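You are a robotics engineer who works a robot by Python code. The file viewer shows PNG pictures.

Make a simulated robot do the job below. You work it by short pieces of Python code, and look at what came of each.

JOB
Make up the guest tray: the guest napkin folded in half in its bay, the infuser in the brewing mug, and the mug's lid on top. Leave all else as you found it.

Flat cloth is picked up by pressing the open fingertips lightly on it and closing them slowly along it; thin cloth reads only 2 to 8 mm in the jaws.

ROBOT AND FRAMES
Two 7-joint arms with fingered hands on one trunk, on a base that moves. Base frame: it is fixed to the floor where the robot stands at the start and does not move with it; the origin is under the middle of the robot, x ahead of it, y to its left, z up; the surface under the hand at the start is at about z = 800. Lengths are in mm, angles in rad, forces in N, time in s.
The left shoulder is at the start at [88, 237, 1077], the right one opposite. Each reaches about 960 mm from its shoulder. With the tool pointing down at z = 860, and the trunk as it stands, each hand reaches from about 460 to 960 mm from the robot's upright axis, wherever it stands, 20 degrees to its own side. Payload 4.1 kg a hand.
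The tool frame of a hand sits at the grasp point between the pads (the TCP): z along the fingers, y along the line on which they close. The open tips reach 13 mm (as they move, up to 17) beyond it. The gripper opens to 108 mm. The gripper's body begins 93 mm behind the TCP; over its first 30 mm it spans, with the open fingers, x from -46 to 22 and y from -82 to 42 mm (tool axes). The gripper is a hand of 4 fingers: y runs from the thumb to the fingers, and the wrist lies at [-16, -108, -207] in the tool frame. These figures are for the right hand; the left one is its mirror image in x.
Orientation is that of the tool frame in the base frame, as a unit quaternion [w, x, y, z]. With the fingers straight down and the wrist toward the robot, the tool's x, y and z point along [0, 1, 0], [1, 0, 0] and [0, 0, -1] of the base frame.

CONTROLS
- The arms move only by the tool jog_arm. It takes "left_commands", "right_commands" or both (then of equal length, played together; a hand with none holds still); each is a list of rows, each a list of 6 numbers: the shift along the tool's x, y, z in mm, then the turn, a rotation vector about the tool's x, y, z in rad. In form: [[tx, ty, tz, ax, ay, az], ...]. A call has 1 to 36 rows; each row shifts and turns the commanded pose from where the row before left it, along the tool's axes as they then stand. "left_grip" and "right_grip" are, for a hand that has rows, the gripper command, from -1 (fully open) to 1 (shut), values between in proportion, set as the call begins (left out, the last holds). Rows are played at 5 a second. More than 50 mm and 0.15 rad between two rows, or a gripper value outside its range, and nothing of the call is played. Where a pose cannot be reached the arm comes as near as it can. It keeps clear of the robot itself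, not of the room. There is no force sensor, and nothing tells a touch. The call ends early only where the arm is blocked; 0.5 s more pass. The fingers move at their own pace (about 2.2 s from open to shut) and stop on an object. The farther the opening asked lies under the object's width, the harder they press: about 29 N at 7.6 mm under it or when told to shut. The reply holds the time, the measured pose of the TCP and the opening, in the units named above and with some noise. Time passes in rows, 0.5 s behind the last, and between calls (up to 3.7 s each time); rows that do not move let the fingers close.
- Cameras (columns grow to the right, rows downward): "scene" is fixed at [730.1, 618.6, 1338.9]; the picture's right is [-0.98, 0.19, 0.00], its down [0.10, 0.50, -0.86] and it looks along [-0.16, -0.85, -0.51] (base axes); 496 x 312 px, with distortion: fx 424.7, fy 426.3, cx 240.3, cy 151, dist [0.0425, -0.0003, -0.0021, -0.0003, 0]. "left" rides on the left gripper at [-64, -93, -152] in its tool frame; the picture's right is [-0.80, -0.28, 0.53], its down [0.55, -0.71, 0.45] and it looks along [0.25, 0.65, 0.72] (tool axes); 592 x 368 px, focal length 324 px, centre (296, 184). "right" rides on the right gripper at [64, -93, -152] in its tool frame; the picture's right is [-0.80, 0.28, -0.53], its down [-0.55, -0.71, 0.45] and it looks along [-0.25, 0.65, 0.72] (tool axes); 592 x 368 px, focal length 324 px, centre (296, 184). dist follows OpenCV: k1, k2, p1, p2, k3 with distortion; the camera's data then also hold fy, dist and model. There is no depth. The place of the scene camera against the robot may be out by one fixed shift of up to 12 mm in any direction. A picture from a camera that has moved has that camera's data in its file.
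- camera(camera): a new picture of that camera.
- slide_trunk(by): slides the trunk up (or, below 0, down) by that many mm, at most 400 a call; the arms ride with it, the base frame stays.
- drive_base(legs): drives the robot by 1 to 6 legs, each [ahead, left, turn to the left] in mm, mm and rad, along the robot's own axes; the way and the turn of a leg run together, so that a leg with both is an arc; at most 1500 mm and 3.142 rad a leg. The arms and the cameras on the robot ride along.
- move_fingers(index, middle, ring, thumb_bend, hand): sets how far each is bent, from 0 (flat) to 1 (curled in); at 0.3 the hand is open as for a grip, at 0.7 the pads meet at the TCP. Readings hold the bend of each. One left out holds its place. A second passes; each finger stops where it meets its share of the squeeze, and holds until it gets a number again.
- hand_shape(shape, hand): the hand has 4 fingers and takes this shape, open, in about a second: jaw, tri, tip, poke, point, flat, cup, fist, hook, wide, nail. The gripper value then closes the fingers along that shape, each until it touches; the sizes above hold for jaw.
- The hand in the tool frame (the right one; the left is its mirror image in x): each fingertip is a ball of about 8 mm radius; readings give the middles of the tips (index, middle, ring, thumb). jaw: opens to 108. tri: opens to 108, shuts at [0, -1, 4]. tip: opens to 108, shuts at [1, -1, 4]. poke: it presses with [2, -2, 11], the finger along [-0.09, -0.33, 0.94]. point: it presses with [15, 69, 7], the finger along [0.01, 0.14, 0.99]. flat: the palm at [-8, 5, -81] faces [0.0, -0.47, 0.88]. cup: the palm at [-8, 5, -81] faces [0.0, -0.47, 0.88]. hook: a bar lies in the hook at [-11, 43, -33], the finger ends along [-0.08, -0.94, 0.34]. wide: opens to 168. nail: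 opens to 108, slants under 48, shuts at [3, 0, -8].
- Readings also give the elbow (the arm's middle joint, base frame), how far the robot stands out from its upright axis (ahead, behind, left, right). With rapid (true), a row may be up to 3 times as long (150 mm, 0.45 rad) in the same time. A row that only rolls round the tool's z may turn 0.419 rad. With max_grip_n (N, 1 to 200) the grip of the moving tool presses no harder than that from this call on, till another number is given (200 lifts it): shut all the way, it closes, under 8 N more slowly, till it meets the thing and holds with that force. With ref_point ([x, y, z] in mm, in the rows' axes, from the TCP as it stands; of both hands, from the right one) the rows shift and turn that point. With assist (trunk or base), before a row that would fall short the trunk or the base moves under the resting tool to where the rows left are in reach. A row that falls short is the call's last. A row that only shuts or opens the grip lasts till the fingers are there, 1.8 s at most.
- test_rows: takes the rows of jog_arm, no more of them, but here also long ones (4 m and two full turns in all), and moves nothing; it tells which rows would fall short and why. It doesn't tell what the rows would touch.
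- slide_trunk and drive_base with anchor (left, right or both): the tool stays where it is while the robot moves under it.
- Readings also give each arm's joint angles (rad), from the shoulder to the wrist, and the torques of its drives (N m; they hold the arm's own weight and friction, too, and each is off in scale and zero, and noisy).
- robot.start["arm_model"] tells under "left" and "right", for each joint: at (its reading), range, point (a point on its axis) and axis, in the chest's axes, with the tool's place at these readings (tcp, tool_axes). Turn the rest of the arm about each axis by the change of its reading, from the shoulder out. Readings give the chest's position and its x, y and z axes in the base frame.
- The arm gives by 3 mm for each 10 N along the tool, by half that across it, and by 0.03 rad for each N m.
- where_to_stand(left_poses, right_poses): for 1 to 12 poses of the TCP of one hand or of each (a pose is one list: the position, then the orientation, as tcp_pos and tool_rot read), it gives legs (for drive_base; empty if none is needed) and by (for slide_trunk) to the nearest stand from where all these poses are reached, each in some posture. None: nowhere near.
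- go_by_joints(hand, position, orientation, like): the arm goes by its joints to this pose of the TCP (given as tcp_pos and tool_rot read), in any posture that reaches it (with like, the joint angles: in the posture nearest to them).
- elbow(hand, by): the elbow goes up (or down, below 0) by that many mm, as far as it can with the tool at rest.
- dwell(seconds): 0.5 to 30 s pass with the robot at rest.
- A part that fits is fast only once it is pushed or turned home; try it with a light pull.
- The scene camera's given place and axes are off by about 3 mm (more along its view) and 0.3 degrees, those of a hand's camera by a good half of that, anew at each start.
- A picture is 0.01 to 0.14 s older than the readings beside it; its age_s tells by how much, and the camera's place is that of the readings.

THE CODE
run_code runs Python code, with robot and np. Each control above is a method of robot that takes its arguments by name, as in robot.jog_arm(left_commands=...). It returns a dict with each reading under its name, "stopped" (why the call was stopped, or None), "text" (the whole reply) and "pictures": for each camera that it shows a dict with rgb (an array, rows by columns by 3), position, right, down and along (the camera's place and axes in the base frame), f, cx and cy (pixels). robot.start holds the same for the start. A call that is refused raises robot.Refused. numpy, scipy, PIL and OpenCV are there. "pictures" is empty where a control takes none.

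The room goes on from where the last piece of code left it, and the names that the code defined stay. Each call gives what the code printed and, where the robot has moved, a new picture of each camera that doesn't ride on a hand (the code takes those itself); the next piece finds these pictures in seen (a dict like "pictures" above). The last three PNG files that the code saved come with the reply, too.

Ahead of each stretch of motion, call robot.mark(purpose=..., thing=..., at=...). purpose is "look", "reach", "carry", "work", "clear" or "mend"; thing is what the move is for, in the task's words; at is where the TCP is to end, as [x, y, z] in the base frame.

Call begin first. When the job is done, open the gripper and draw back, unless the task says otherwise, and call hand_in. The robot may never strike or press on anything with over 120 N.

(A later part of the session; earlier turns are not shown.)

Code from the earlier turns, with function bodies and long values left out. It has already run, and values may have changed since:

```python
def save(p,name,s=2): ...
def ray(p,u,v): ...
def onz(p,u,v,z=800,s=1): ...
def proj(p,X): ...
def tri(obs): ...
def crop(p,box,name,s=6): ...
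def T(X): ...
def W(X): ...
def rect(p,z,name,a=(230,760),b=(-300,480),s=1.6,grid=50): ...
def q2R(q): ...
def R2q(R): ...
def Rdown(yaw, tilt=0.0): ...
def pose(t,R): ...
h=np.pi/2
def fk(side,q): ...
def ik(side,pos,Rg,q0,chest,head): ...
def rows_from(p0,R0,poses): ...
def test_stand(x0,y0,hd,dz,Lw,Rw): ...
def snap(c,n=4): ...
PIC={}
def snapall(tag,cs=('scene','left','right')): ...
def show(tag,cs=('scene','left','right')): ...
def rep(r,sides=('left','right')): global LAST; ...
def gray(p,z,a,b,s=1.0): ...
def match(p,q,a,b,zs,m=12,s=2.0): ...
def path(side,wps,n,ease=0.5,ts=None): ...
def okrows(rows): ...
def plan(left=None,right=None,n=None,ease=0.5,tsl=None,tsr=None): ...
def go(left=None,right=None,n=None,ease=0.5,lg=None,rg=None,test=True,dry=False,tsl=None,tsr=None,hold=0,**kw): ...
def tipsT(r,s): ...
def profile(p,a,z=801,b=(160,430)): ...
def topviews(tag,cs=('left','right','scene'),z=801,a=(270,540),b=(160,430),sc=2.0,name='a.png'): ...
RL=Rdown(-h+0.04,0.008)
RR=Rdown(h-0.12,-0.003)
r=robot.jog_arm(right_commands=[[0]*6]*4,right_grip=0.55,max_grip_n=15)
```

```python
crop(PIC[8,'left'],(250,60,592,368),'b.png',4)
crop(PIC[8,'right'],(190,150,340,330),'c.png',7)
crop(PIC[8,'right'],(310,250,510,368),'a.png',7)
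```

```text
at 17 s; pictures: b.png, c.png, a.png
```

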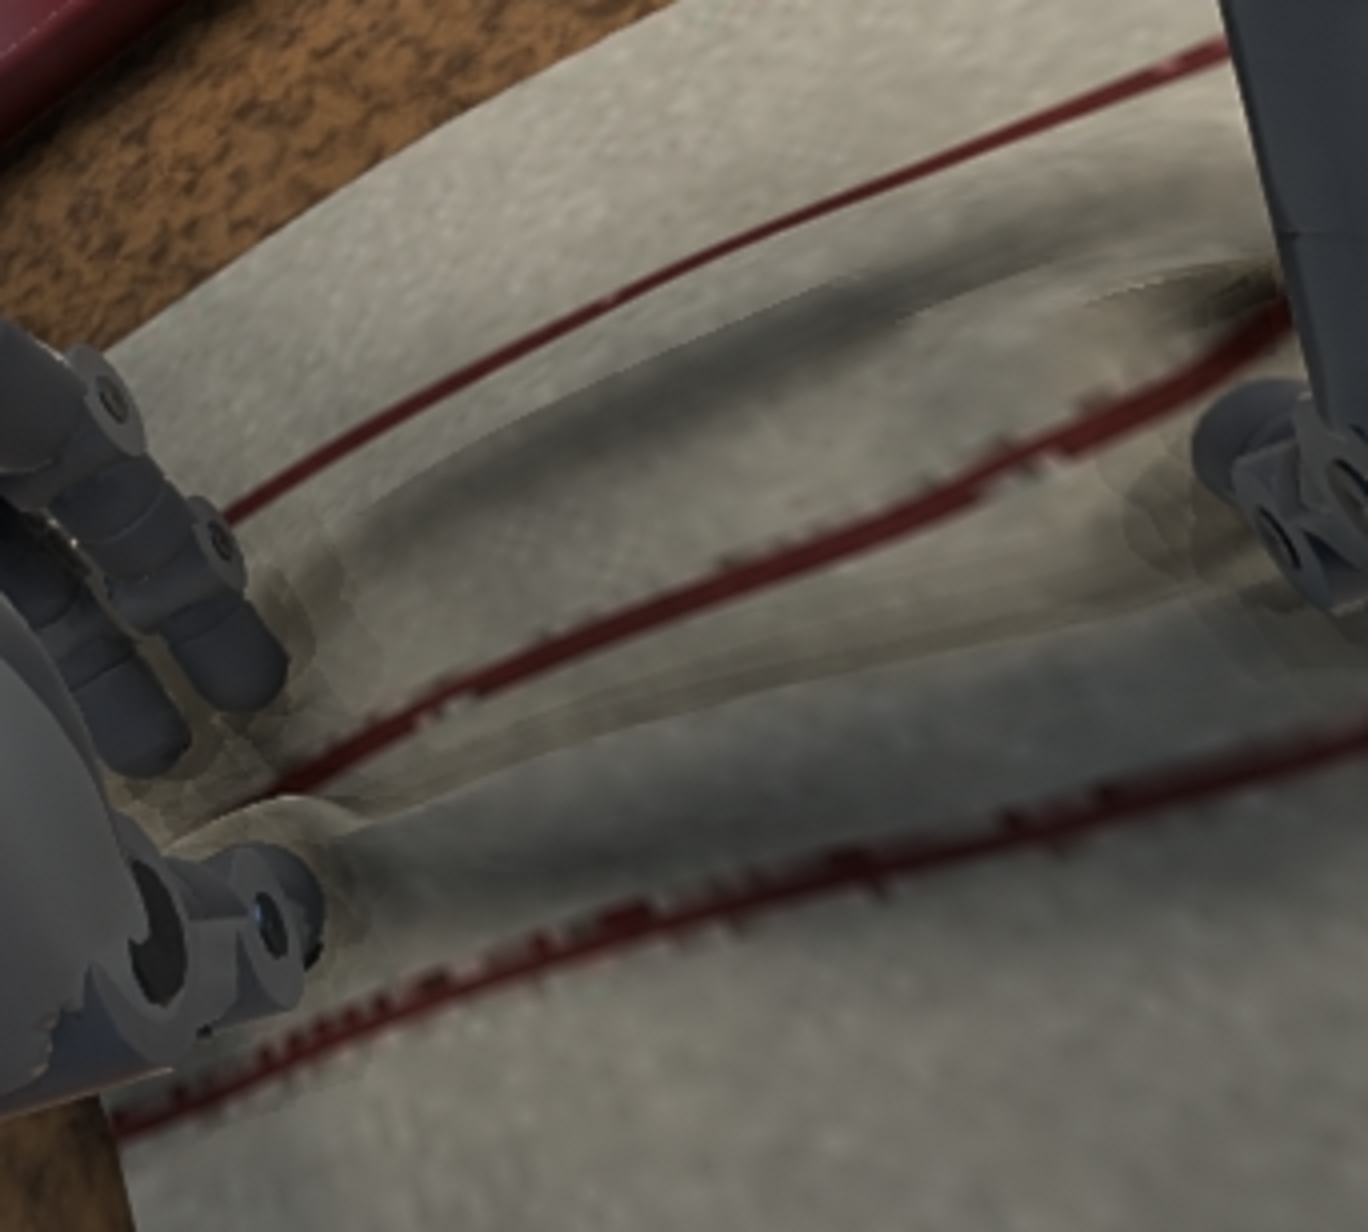

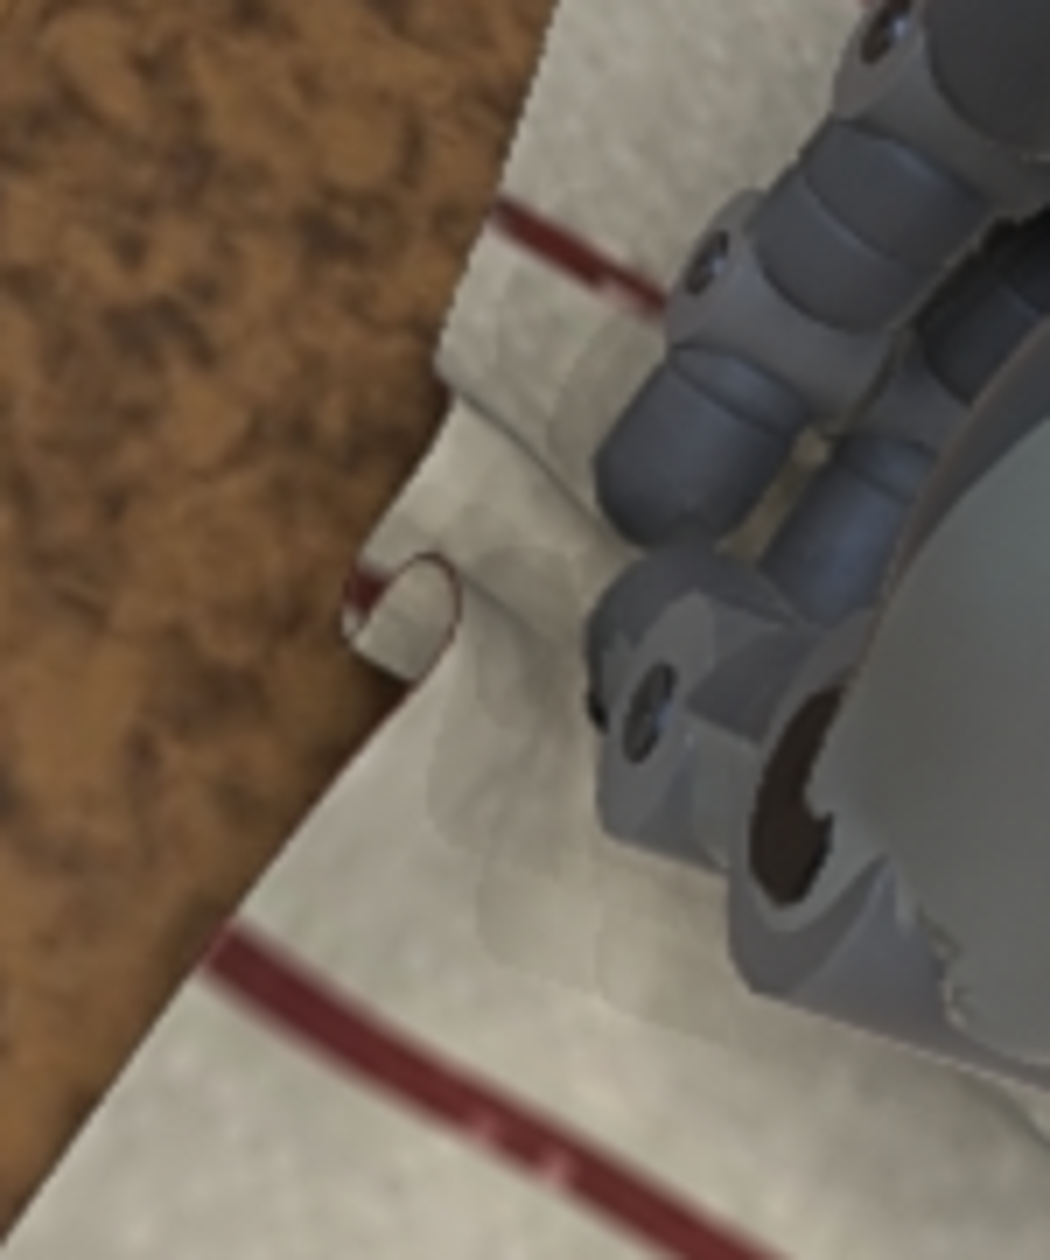

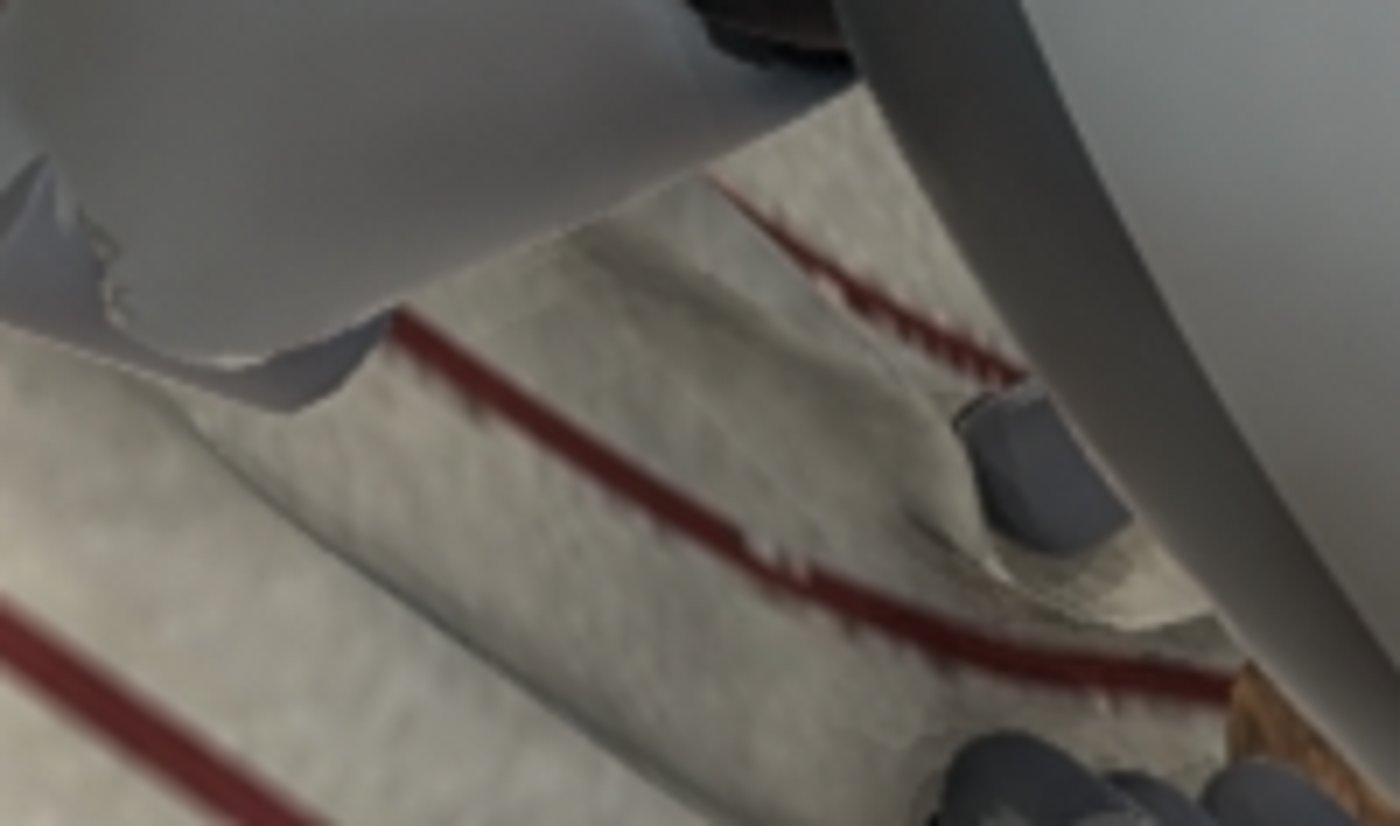

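```python
robot.mark(purpose='mend',thing='guest napkin',at=W([325,296.5,813]).tolist())
RR=Rdown(h-0.12,0.006)
r=go(right=[([325,296.3,808.8],RR)],n=2,hold=3,ease=0,rg=0.02,max_grip_n=200)
for s in ('left','right'): print(s,tipsT(LAST,s))
snapall(9);topviews(9)
for key in [(9,'left'),(9,'right')]:
    for a in (305,326,400,450): print(key,a,profile(PIC[key],a))
show(9,('left','right'))
```

```text
rows 2
t 18.9 stopped None base [-86.1, -101.1, -0.001] chest [-82.1, -99.3, 1068.0]
right T [326.5 298.7 812.1] err [1.5 2.4 3.3] roterr [-0.002, 0.001, 0.004] w 42.2 bend [0.62, 0.52, 0.54, 0.59]
   tips [[7.9, 20.6, 2.5], [-10.0, 32.2, 2.5], [-28.5, 30.1, 1.1], [-0.4, -13.9, -0.7]] q [1.381, 0.199, -1.15, 1.484, -2.093, 1.098, -2.648] tau [21.32, 4.6, 8.74, 1.23, 0.71, 0.21, -0.01] elb [ 461.2 -118.6 1012.6]
left [[470.6 273.9 808.8]
 [489.  274.6 808.3]
 [506.1 280.2 812.8]
 [479.3 308.8 810.8]]
right [[321.  320.1 809.7]
 [340.1 329.5 809.7]
 [358.2 325.3 811.1]
 [325.3 284.8 812.7]]
(9, 'left') 305 [213.0, 239.0]
(9, 'left') 326 [208.2, 261.2, 266.5, 284.2]
(9, 'left') 400 [191.2, 243.5, 245.8, 295.0, 300.8, 336.2, 341.0, 376.5]
(9, 'left') 450 [189.0, 240.2, 245.0, 289.8, 294.8, 326.8, 331.8, 359.8]
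(9, 'right') 305 [234.0, 264.8, 268.8, 287.2, 293.5, 299.2, 300.8, 346.5, 351.8, 401.5]
(9, 'right') 326 [239.0, 261.5, 266.2, 285.2, 285.8, 399.0]
(9, 'right') 400 [257.5, 412.5, 425.5, 427.5]
(9, 'right') 450 [270.0, 288.8, 293.5, 324.0, 328.5, 351.2]
at 20 s; pictures: scene, a.png, left.png, right.png
```

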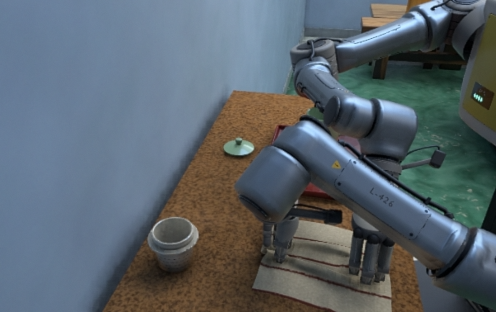

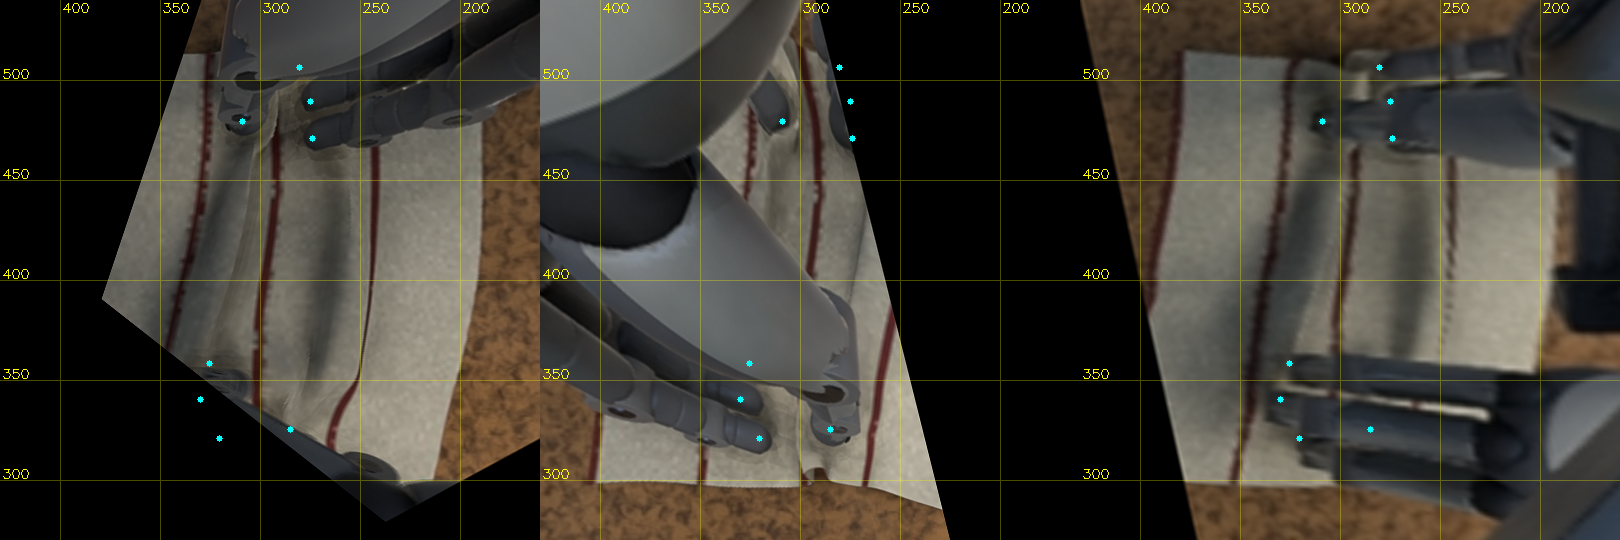

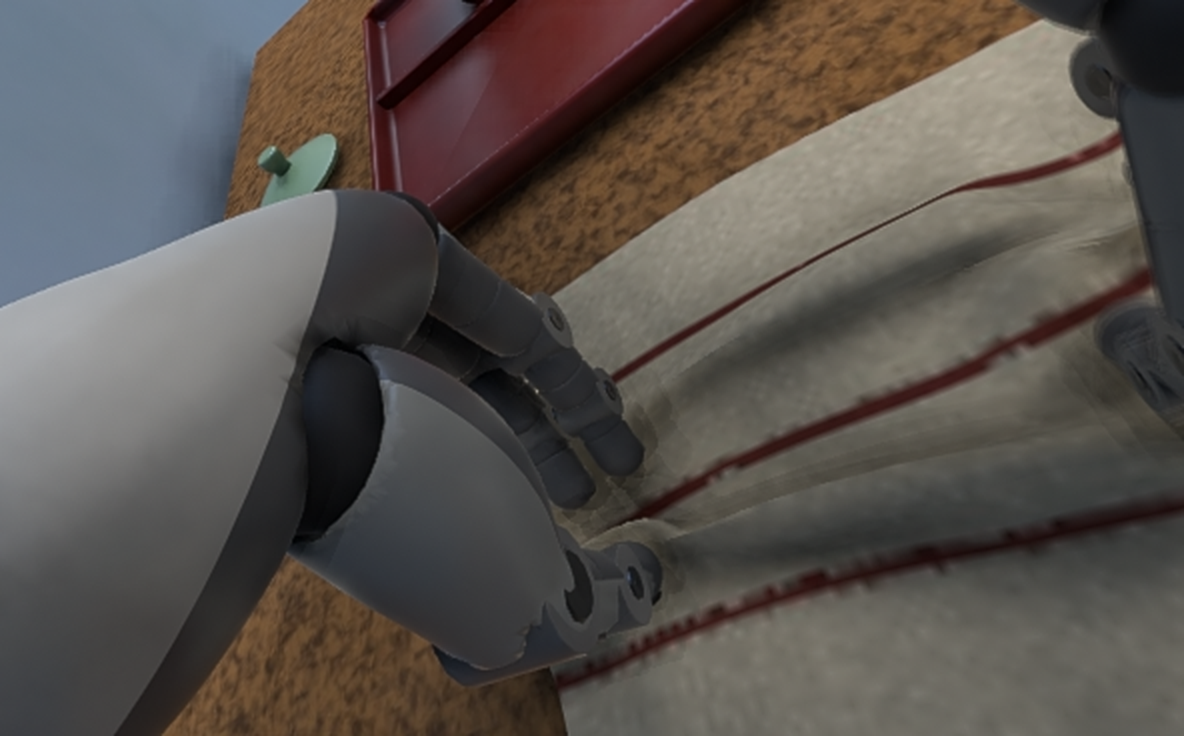

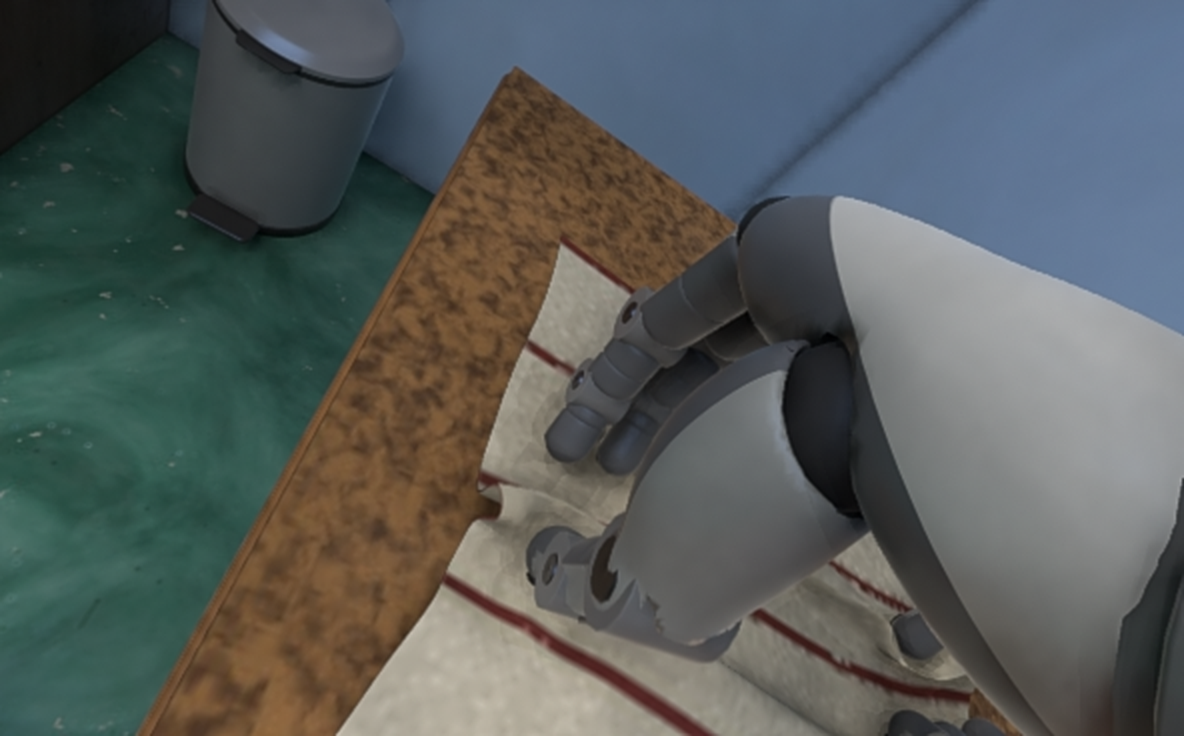

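```python
r=robot.dwell(seconds=1.0);rep(r)
for s in ('left','right'): print(s,tipsT(LAST,s))
snapall(10);topviews(10)
for key in [(10,'left'),(10,'right')]:
    for a in (305,326,400,450): print(key,a,profile(PIC[key],a))
show(10,('left','right'))
```

```text
t 20.9 stopped None base [-86.2, -101.1, -0.001] chest [-82.2, -99.5, 1068.0]
left T [478.3 289.9 812.6] err [0.3 0.4 4.3] roterr [-0.003, -0.005, 0.002] w 21.7 bend [0.65, 0.65, 0.68, 0.61]
   tips [[-8.5, 15.8, 3.7], [10.1, 14.6, 4.6], [27.3, 11.0, -0.1], [1.7, -18.7, 1.9]] q [0.937, 0.728, -0.546, 1.559, 1.717, -1.681, -1.045] tau [20.77, 11.7, 6.71, 2.47, -0.56, -0.67, -0.2] elb [153.  420.9 940.8]
right T [323.5 297.9 812.7] err [-1.5  1.6  3.9] roterr [0.006, -0.0, 0.002] w 28.4 bend [0.62, 0.59, 0.64, 0.59]
   tips [[8.2, 18.4, 3.9], [-9.8, 21.7, 4.2], [-27.1, 15.8, -0.4], [-1.5, -20.6, 2.0]] q [1.379, 0.202, -1.148, 1.494, -2.1, 1.096, -2.637] tau [21.64, 4.03, 8.6, 1.33, 0.63, 0.03, -0.04] elb [ 460.3 -119.4 1010. ]
left [[470.5 273.7 808.8]
 [489.1 275.7 808. ]
 [506.1 280.  812.8]
 [479.3 308.6 810.8]]
right [[317.6 317.2 809. ]
 [335.8 318.3 808.8]
 [352.3 310.4 813.3]
 [322.6 277.3 810.4]]
(10, 'left') 305 [212.2, 236.8, 245.5, 247.2]
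(10, 'left') 326 [208.0, 257.8, 263.8, 282.0, 285.8, 287.8]
(10, 'left') 400 [191.5, 243.5, 245.5, 294.8, 300.5, 337.2, 340.8, 376.2]
(10, 'left') 450 [189.0, 240.2, 245.2, 290.0, 294.8, 326.5, 331.8, 359.8]
(10, 'right') 305 [233.8, 264.2, 268.0, 287.2, 293.0, 298.5, 300.8, 347.0, 352.2, 402.0]
(10, 'right') 326 [239.0, 261.2, 265.2, 399.5]
(10, 'right') 400 [257.5, 412.2]
(10, 'right') 450 [270.0, 289.5, 294.0, 324.8, 329.2, 351.5]
at 21 s; pictures: scene, a.png, left.png, right.png
```

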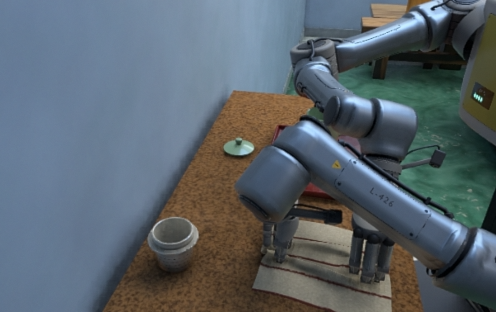

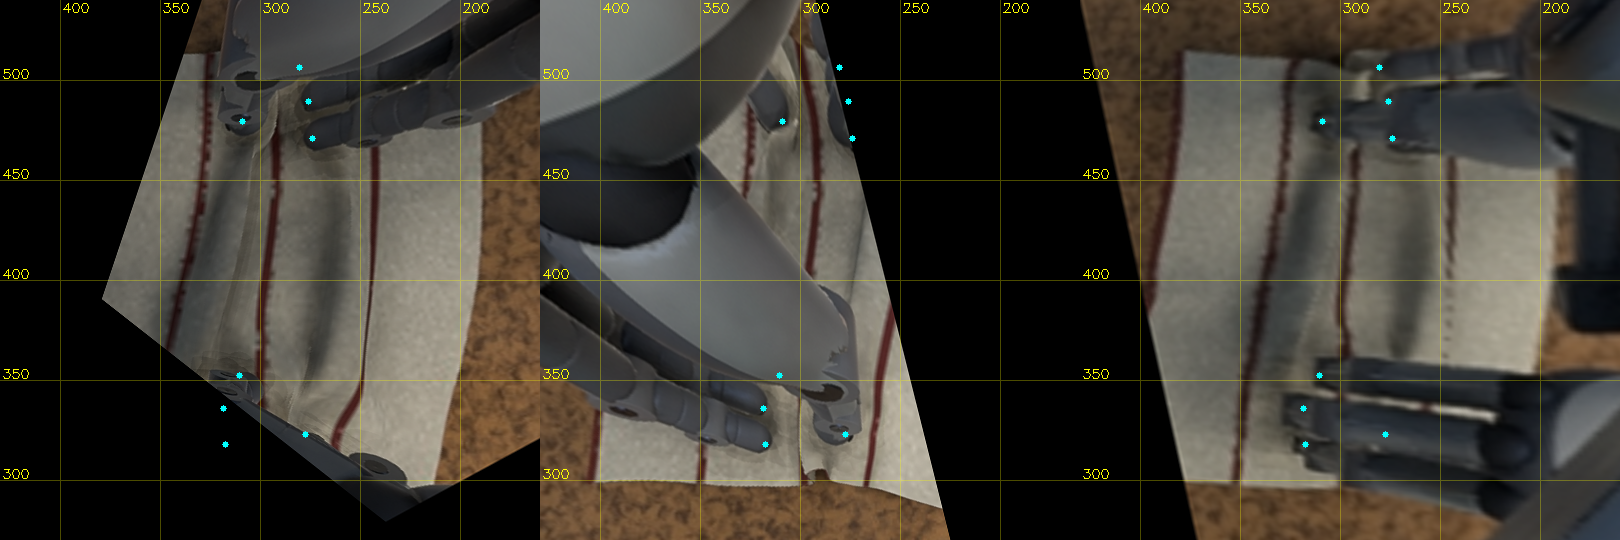

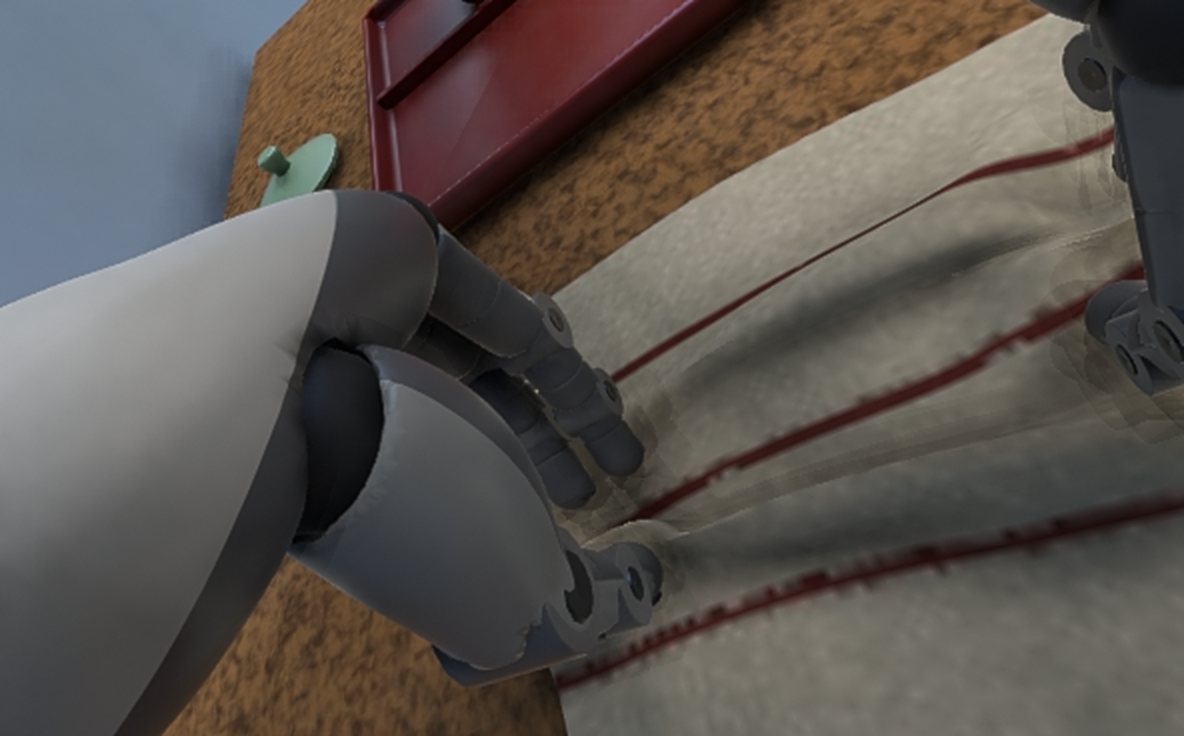

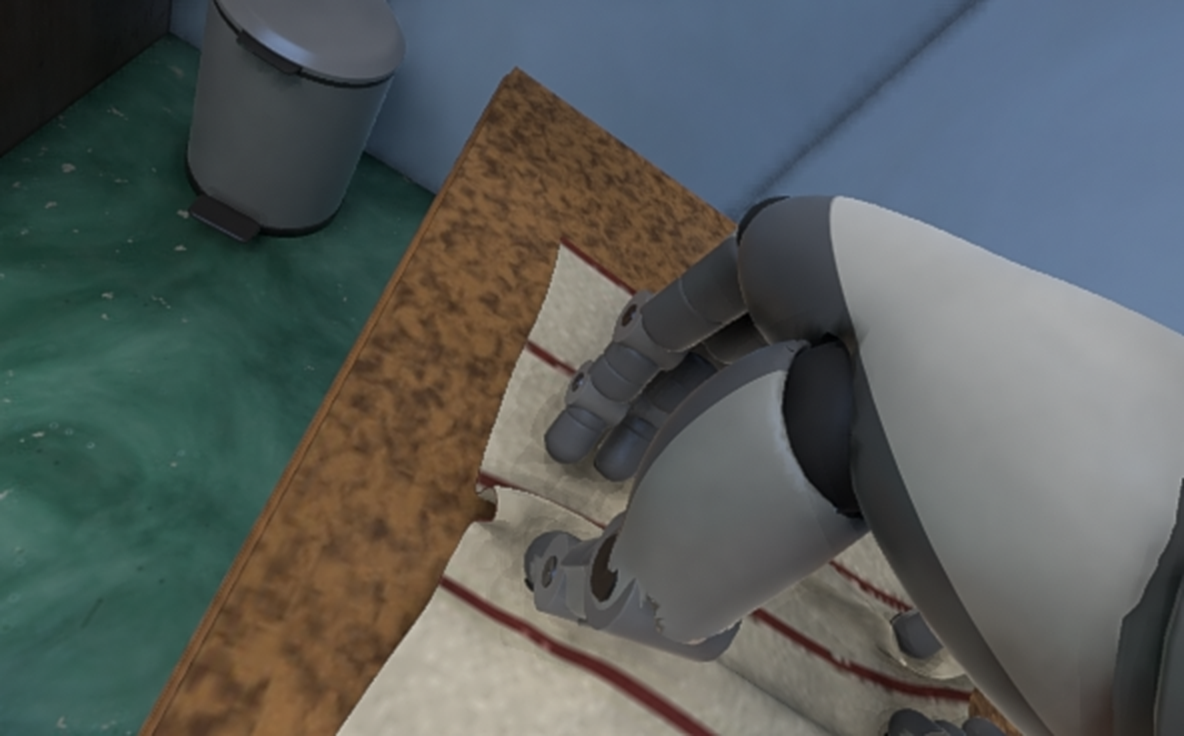

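```python
print(r['text'])
crop(PIC[10,'left'],(250,60,592,368),'b.png',4)
crop(PIC[10,'right'],(190,150,340,330),'c.png',7)
```

```text
t: 20.9
left_tcp_pos: [553.3, 81.8, 812.6]
left_tool_rot: [-0.002, 0.984, -0.177, 0.003]
left_gripper_width: 21.7
left_shape: jaw
left_bend: [0.65, 0.65, 0.68, 0.61]
left_fingertips: [[-8.5, 15.8, 3.7], [10.1, 14.6, 4.6], [27.3, 11.0, -0.1], [1.7, -18.7, 1.9]]
left_joint angles: [0.937, 0.728, -0.546, 1.559, 1.717, -1.681, -1.045]
left_joint torques: [20.77, 11.7, 6.71, 2.47, -0.56, -0.67, -0.2]
left_elbow: [304.2, 328.7, 940.8]
right_tcp_pos: [413.7, 149.2, 812.7]
right_tool_rot: [0.001, 0.255, 0.967, 0.006]
right_gripper_width: 28.4
right_shape: jaw
right_bend: [0.62, 0.59, 0.64, 0.59]
right_fingertips: [[8.2, 18.4, 3.9], [-9.8, 21.7, 4.2], [-27.1, 15.8, -0.4], [-1.5, -20.6, 2.0]]
right_joint angles: [1.379, 0.202, -1.148, 1.494, -2.1, 1.096, -2.637]
right_joint torques: [21.64, 4.03, 8.6, 1.33, 0.63, 0.03, -0.04]
right_elbow: [378.0, -288.5, 1010.0]
trunk travel left (down, up): [-575.0, 365.0]
robot x, y, heading: [-86.2, -101.1, -0.001]
stands out: [747.0, 289.0, 516.0, 307.0]
chest position: [-82.2, -99.5, 1068.0]
chest axes: [[1.0, -0.002, -0.0038], [0.002, 1.0, -0.001], [0.0038, 0.001, 1.0]]
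at 21 s; pictures: b.png, c.png
```

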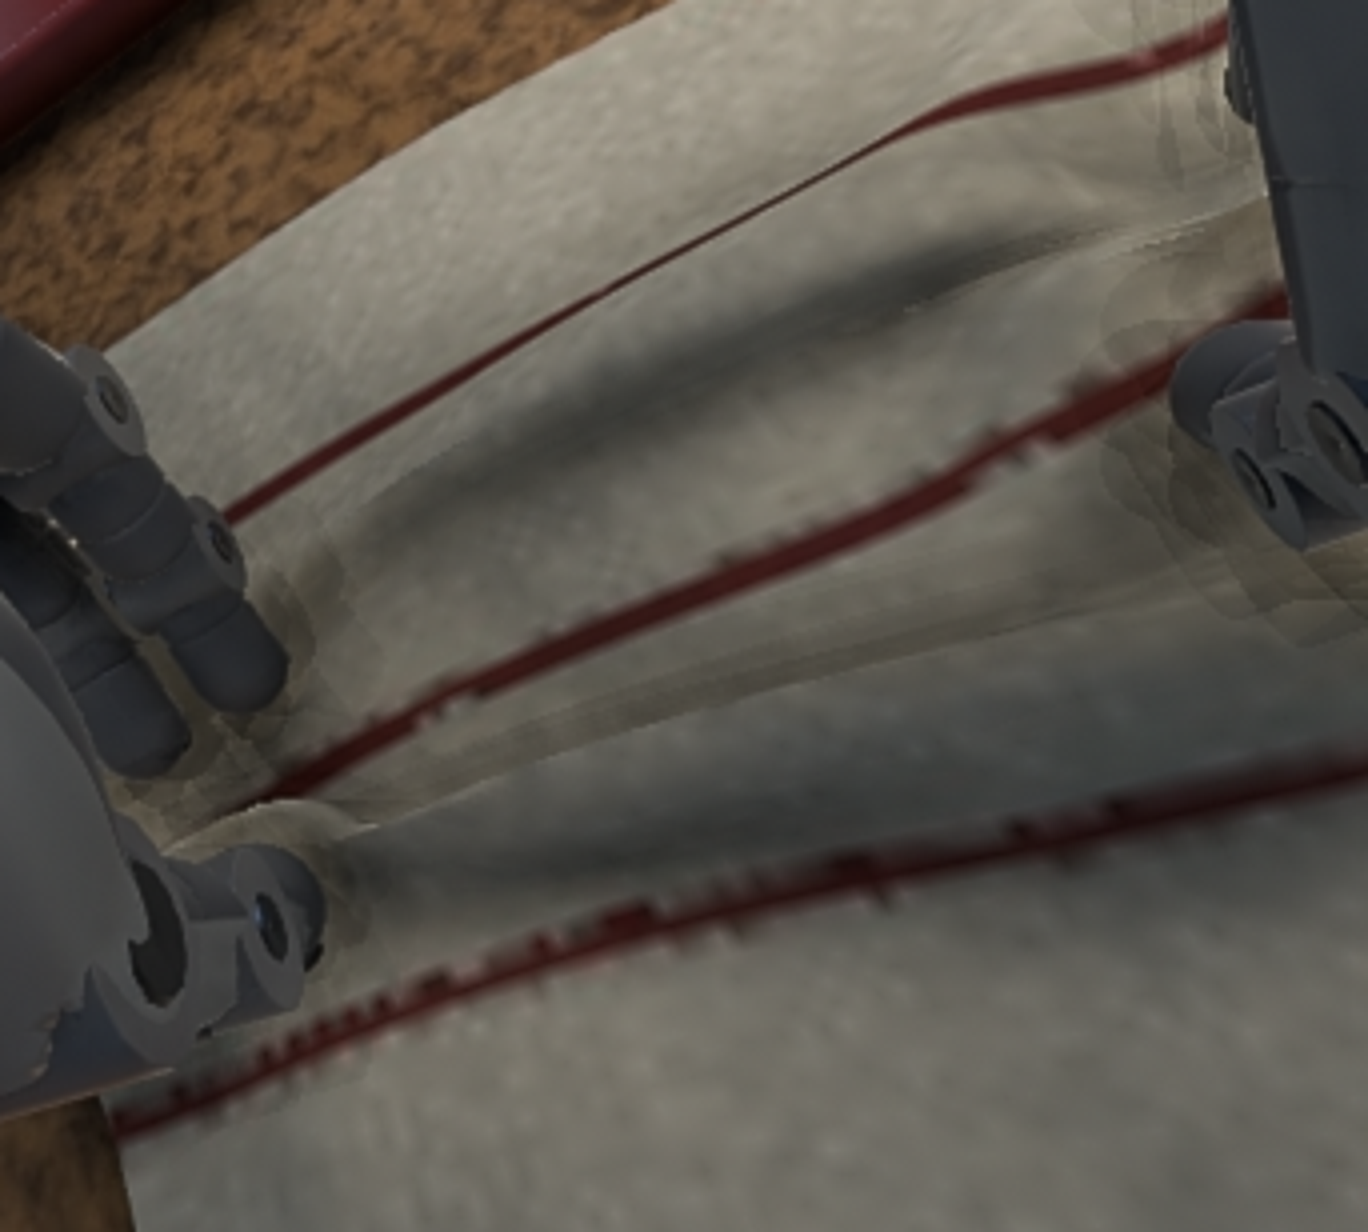

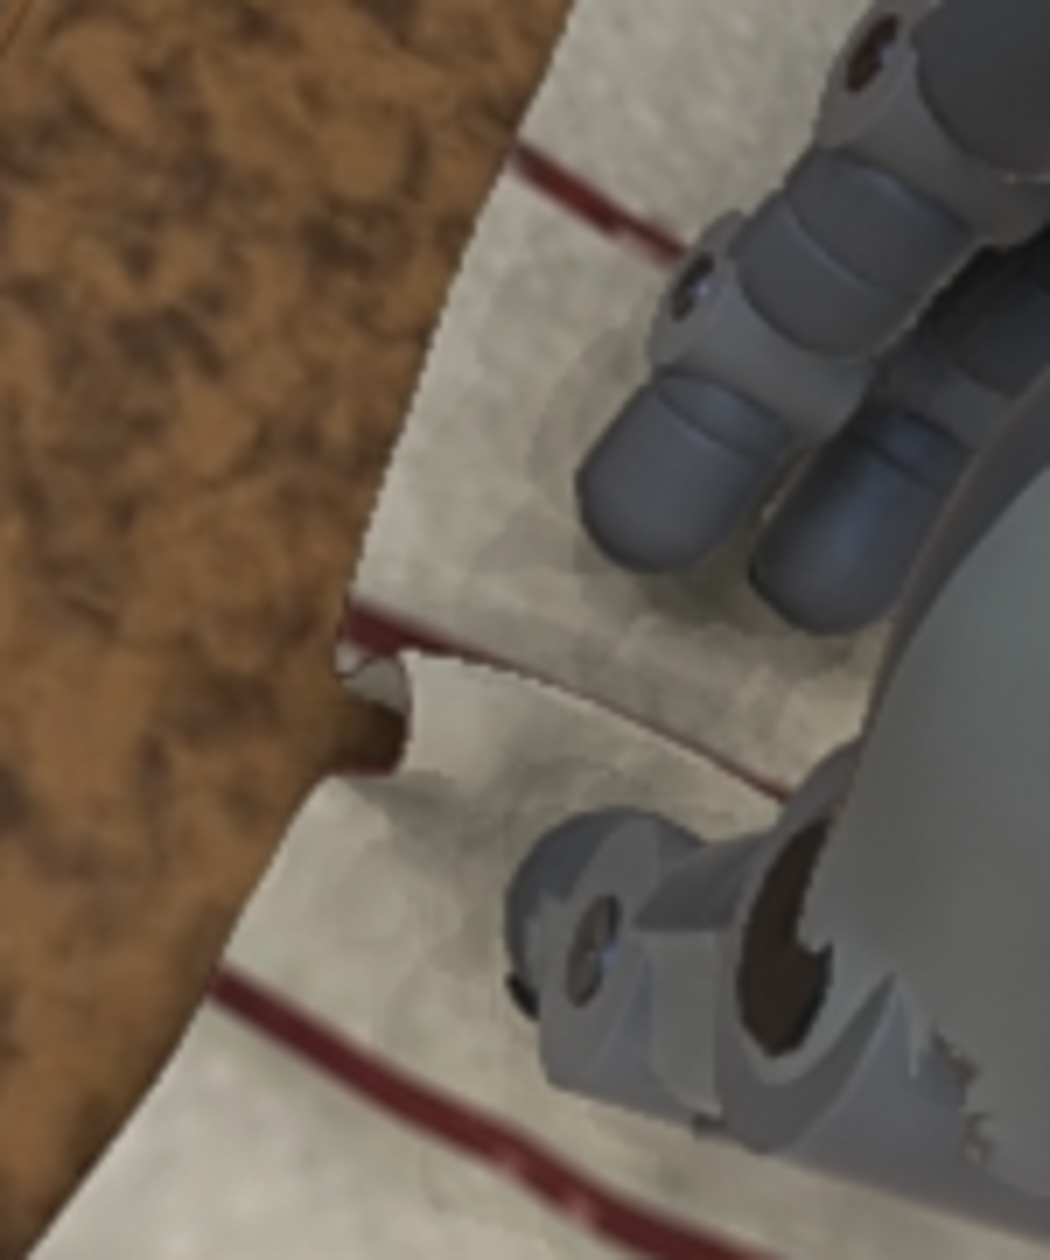

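```python
robot.mark(purpose='work',thing='guest napkin',at=W([478,290,812]).tolist())
r=robot.jog_arm(left_commands=[[0]*6]*3,left_grip=1,max_grip_n=200);rep(r)
for s in ('left','right'): print(s,tipsT(LAST,s))
snapall(11);topviews(11)
for key in [(11,'left'),(11,'scene')]:
    for a in (400,450,478,505): print(key,a,profile(PIC[key],a))
crop(PIC[11,'left'],(250,60,592,368),'b.png',4)
crop(PIC[11,'right'],(190,150,520,368),'c.png',4)
```

```text
t 22.2 stopped None base [-86.1, -101.1, -0.001] chest [-82.2, -99.3, 1068.0]
left T [477.6 289.3 811.5] err [-0.4 -0.2  3.2] roterr [-0.004, -0.001, 0.002] w 3.9 bend [0.71, 0.71, 0.71, 0.69]
   tips [[-12.1, 5.2, 3.5], [10.1, 6.2, 3.1], [26.9, 5.0, 0.2], [-3.1, -1.4, -0.5]] q [0.937, 0.726, -0.548, 1.56, 1.716, -1.681, -1.044] tau [20.52, 12.31, 6.85, 2.53, -0.6, -0.43, -0.13] elb [153.  422.5 936.4]
right T [323.6 298.  812.8] err [-1.4  1.7  4. ] roterr [0.006, -0.002, 0.002] w 27.6 bend [0.63, 0.59, 0.65, 0.59]
   tips [[8.8, 17.7, 3.1], [-9.8, 21.7, 4.2], [-26.9, 15.0, 0.3], [-1.5, -20.6, 2.0]] q [1.379, 0.202, -1.148, 1.494, -2.101, 1.096, -2.637] tau [22.06, 4.95, 8.03, 0.63, 0.51, 0.37, -0.12] elb [ 460.3 -119.4 1010. ]
left [[465.7 283.6 808. ]
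 [488.  283.6 808.4]
 [504.7 285.5 811.3]
 [474.4 290.6 812. ]]
right [[316.9 316.7 809.9]
 [335.9 318.5 808.9]
 [352.1 309.7 812.7]
 [322.7 277.4 810.5]]
(11, 'left') 400 [193.5, 242.8, 244.2, 294.5, 299.8, 331.5, 335.5, 376.2]
(11, 'left') 450 [193.2, 244.0, 249.5, 292.0, 296.5, 317.8, 322.2, 359.5]
(11, 'left') 478 [196.0, 231.0, 264.2, 265.8, 270.8, 282.0, 292.5, 308.2, 314.8, 350.2]
(11, 'left') 505 [163.0, 208.2, 210.5, 234.2, 247.8, 249.5, 298.0, 306.2, 307.5, 309.5, 341.2]
(11, 'scene') 400 [191.5, 295.2, 299.8, 331.0, 334.5, 388.8]
(11, 'scene') 450 [181.5, 183.2, 183.5, 183.8, 195.0, 245.2, 250.2, 317.8, 319.2, 319.5, 319.8, 373.2]
(11, 'scene') 478 [168.5, 191.5, 193.0, 199.5, 202.0, 251.0, 257.8, 269.5, 278.5, 297.5, 307.2, 312.2, 365.8]
(11, 'scene') 505 [165.0, 207.0, 207.2, 214.2, 250.2, 262.0, 264.0, 266.0, 268.0, 306.2, 360.5]
at 23 s; pictures: scene, a.png, b.png, c.png
```

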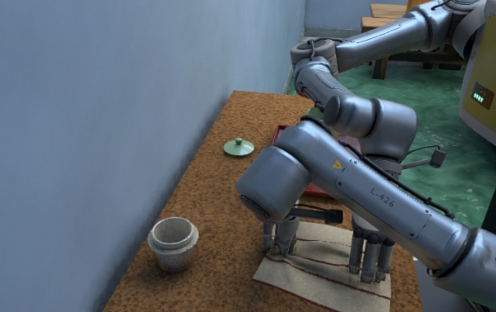

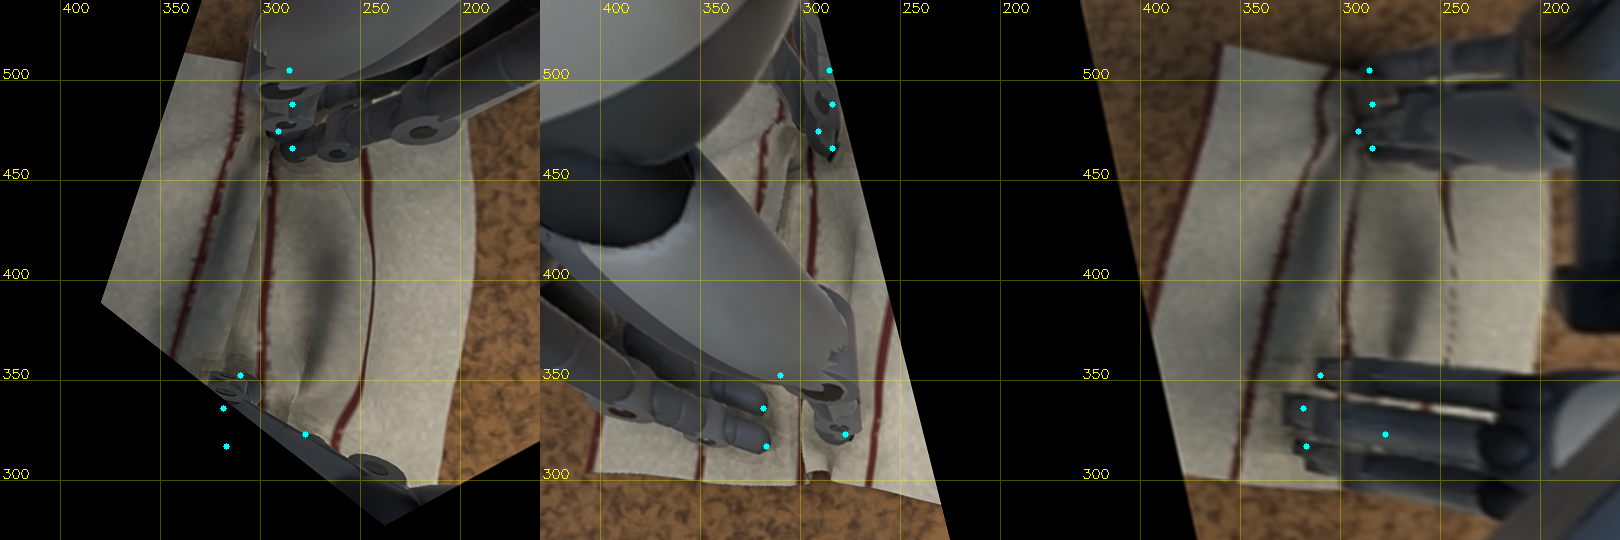

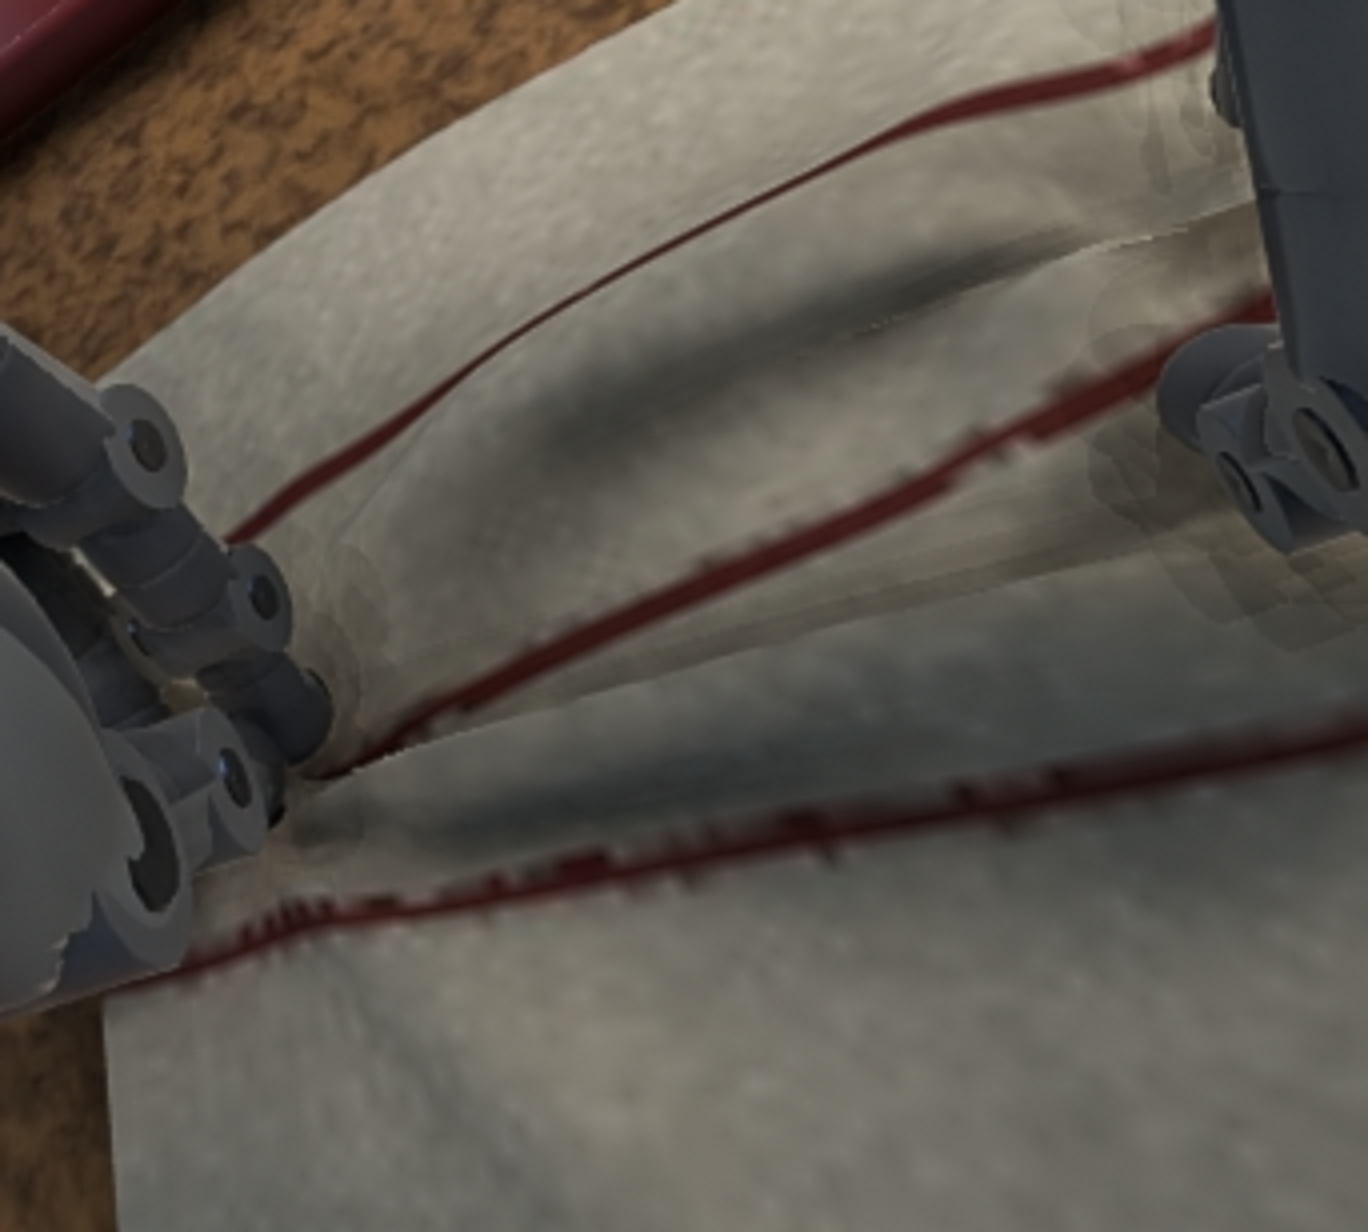

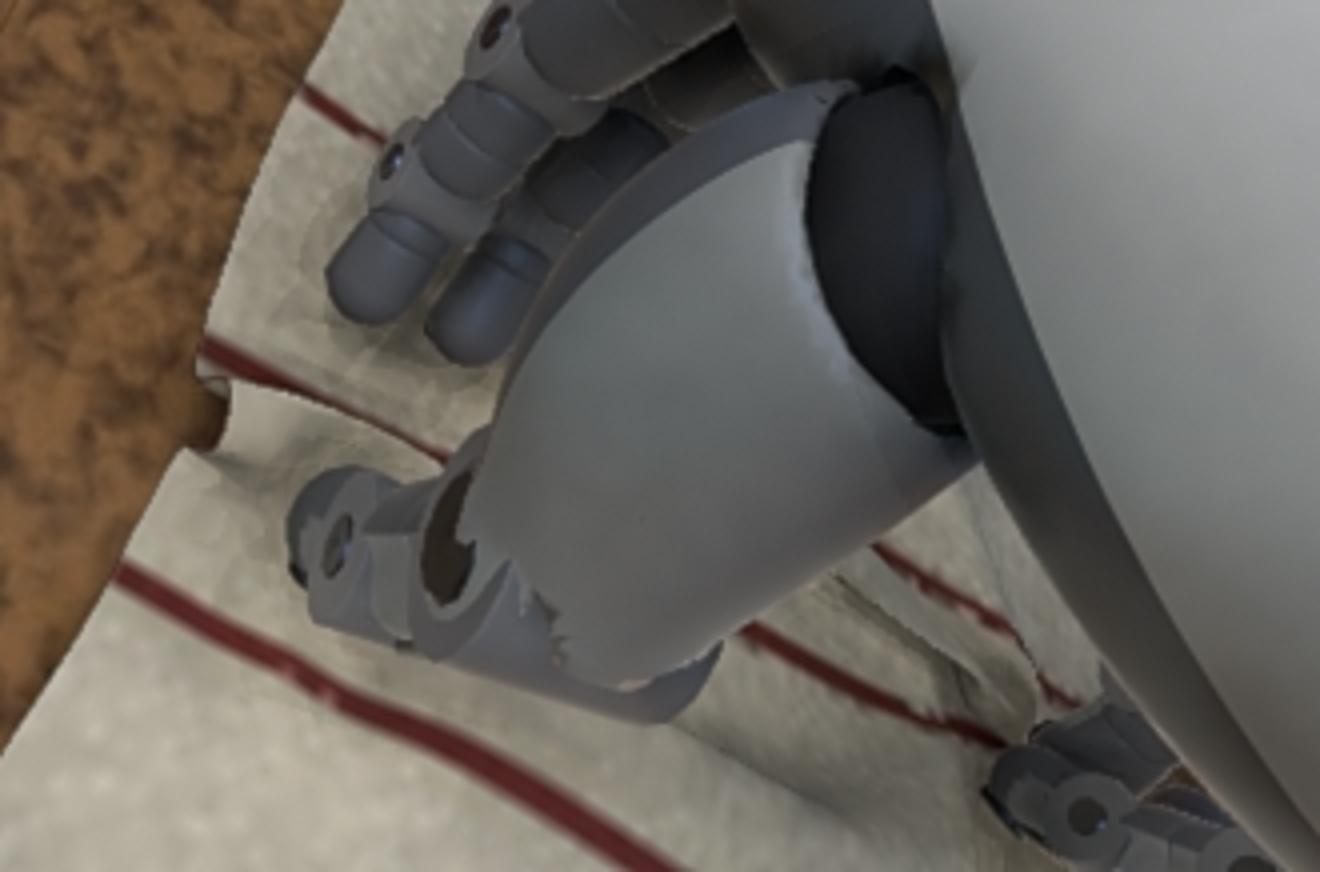

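```python
robot.mark(purpose='work',thing='guest napkin',at=W([478,290,840]).tolist())
r=go(left=[([478,289.5,838],RL)],n=4,ease=0.5)
for s in ('left','right'): print(s,tipsT(LAST,s))
snapall(12);show(12,('scene',))
crop(PIC[12,'left'],(250,60,592,368),'b.png',4)
crop(PIC[12,'right'],(190,150,520,368),'c.png',4)
```

```text
rows 4
t 23.9 stopped None base [-86.1, -101.1, -0.001] chest [-81.7, -97.4, 1068.2]
left T [477.2 290.1 839.1] err [-0.8  0.6  1.1] roterr [0.0, -0.0, 0.002] w 0.1 bend [0.69, 0.71, 0.72, 0.75]
   tips [[-10.9, 7.4, 4.9], [9.7, 4.0, 3.3], [27.2, 0.2, -0.3], [-2.2, 3.2, -1.1]] q [0.97, 0.742, -0.529, 1.573, 1.745, -1.71, -1.007] tau [24.17, 11.01, 9.48, 2.71, 0.01, 0.14, -0.1] elb [154.6 424.8 955.5]
left [[466.7 282.3 834.1]
 [487.1 286.6 835.8]
 [504.4 291.1 839.4]
 [475.2 286.8 840.2]]
right [[317.  316.8 809.9]
 [335.9 318.6 808.9]
 [352.1 309.9 812.7]
 [322.7 277.5 810.5]]
at 24 s; pictures: scene, scene.png, b.png, c.png
```

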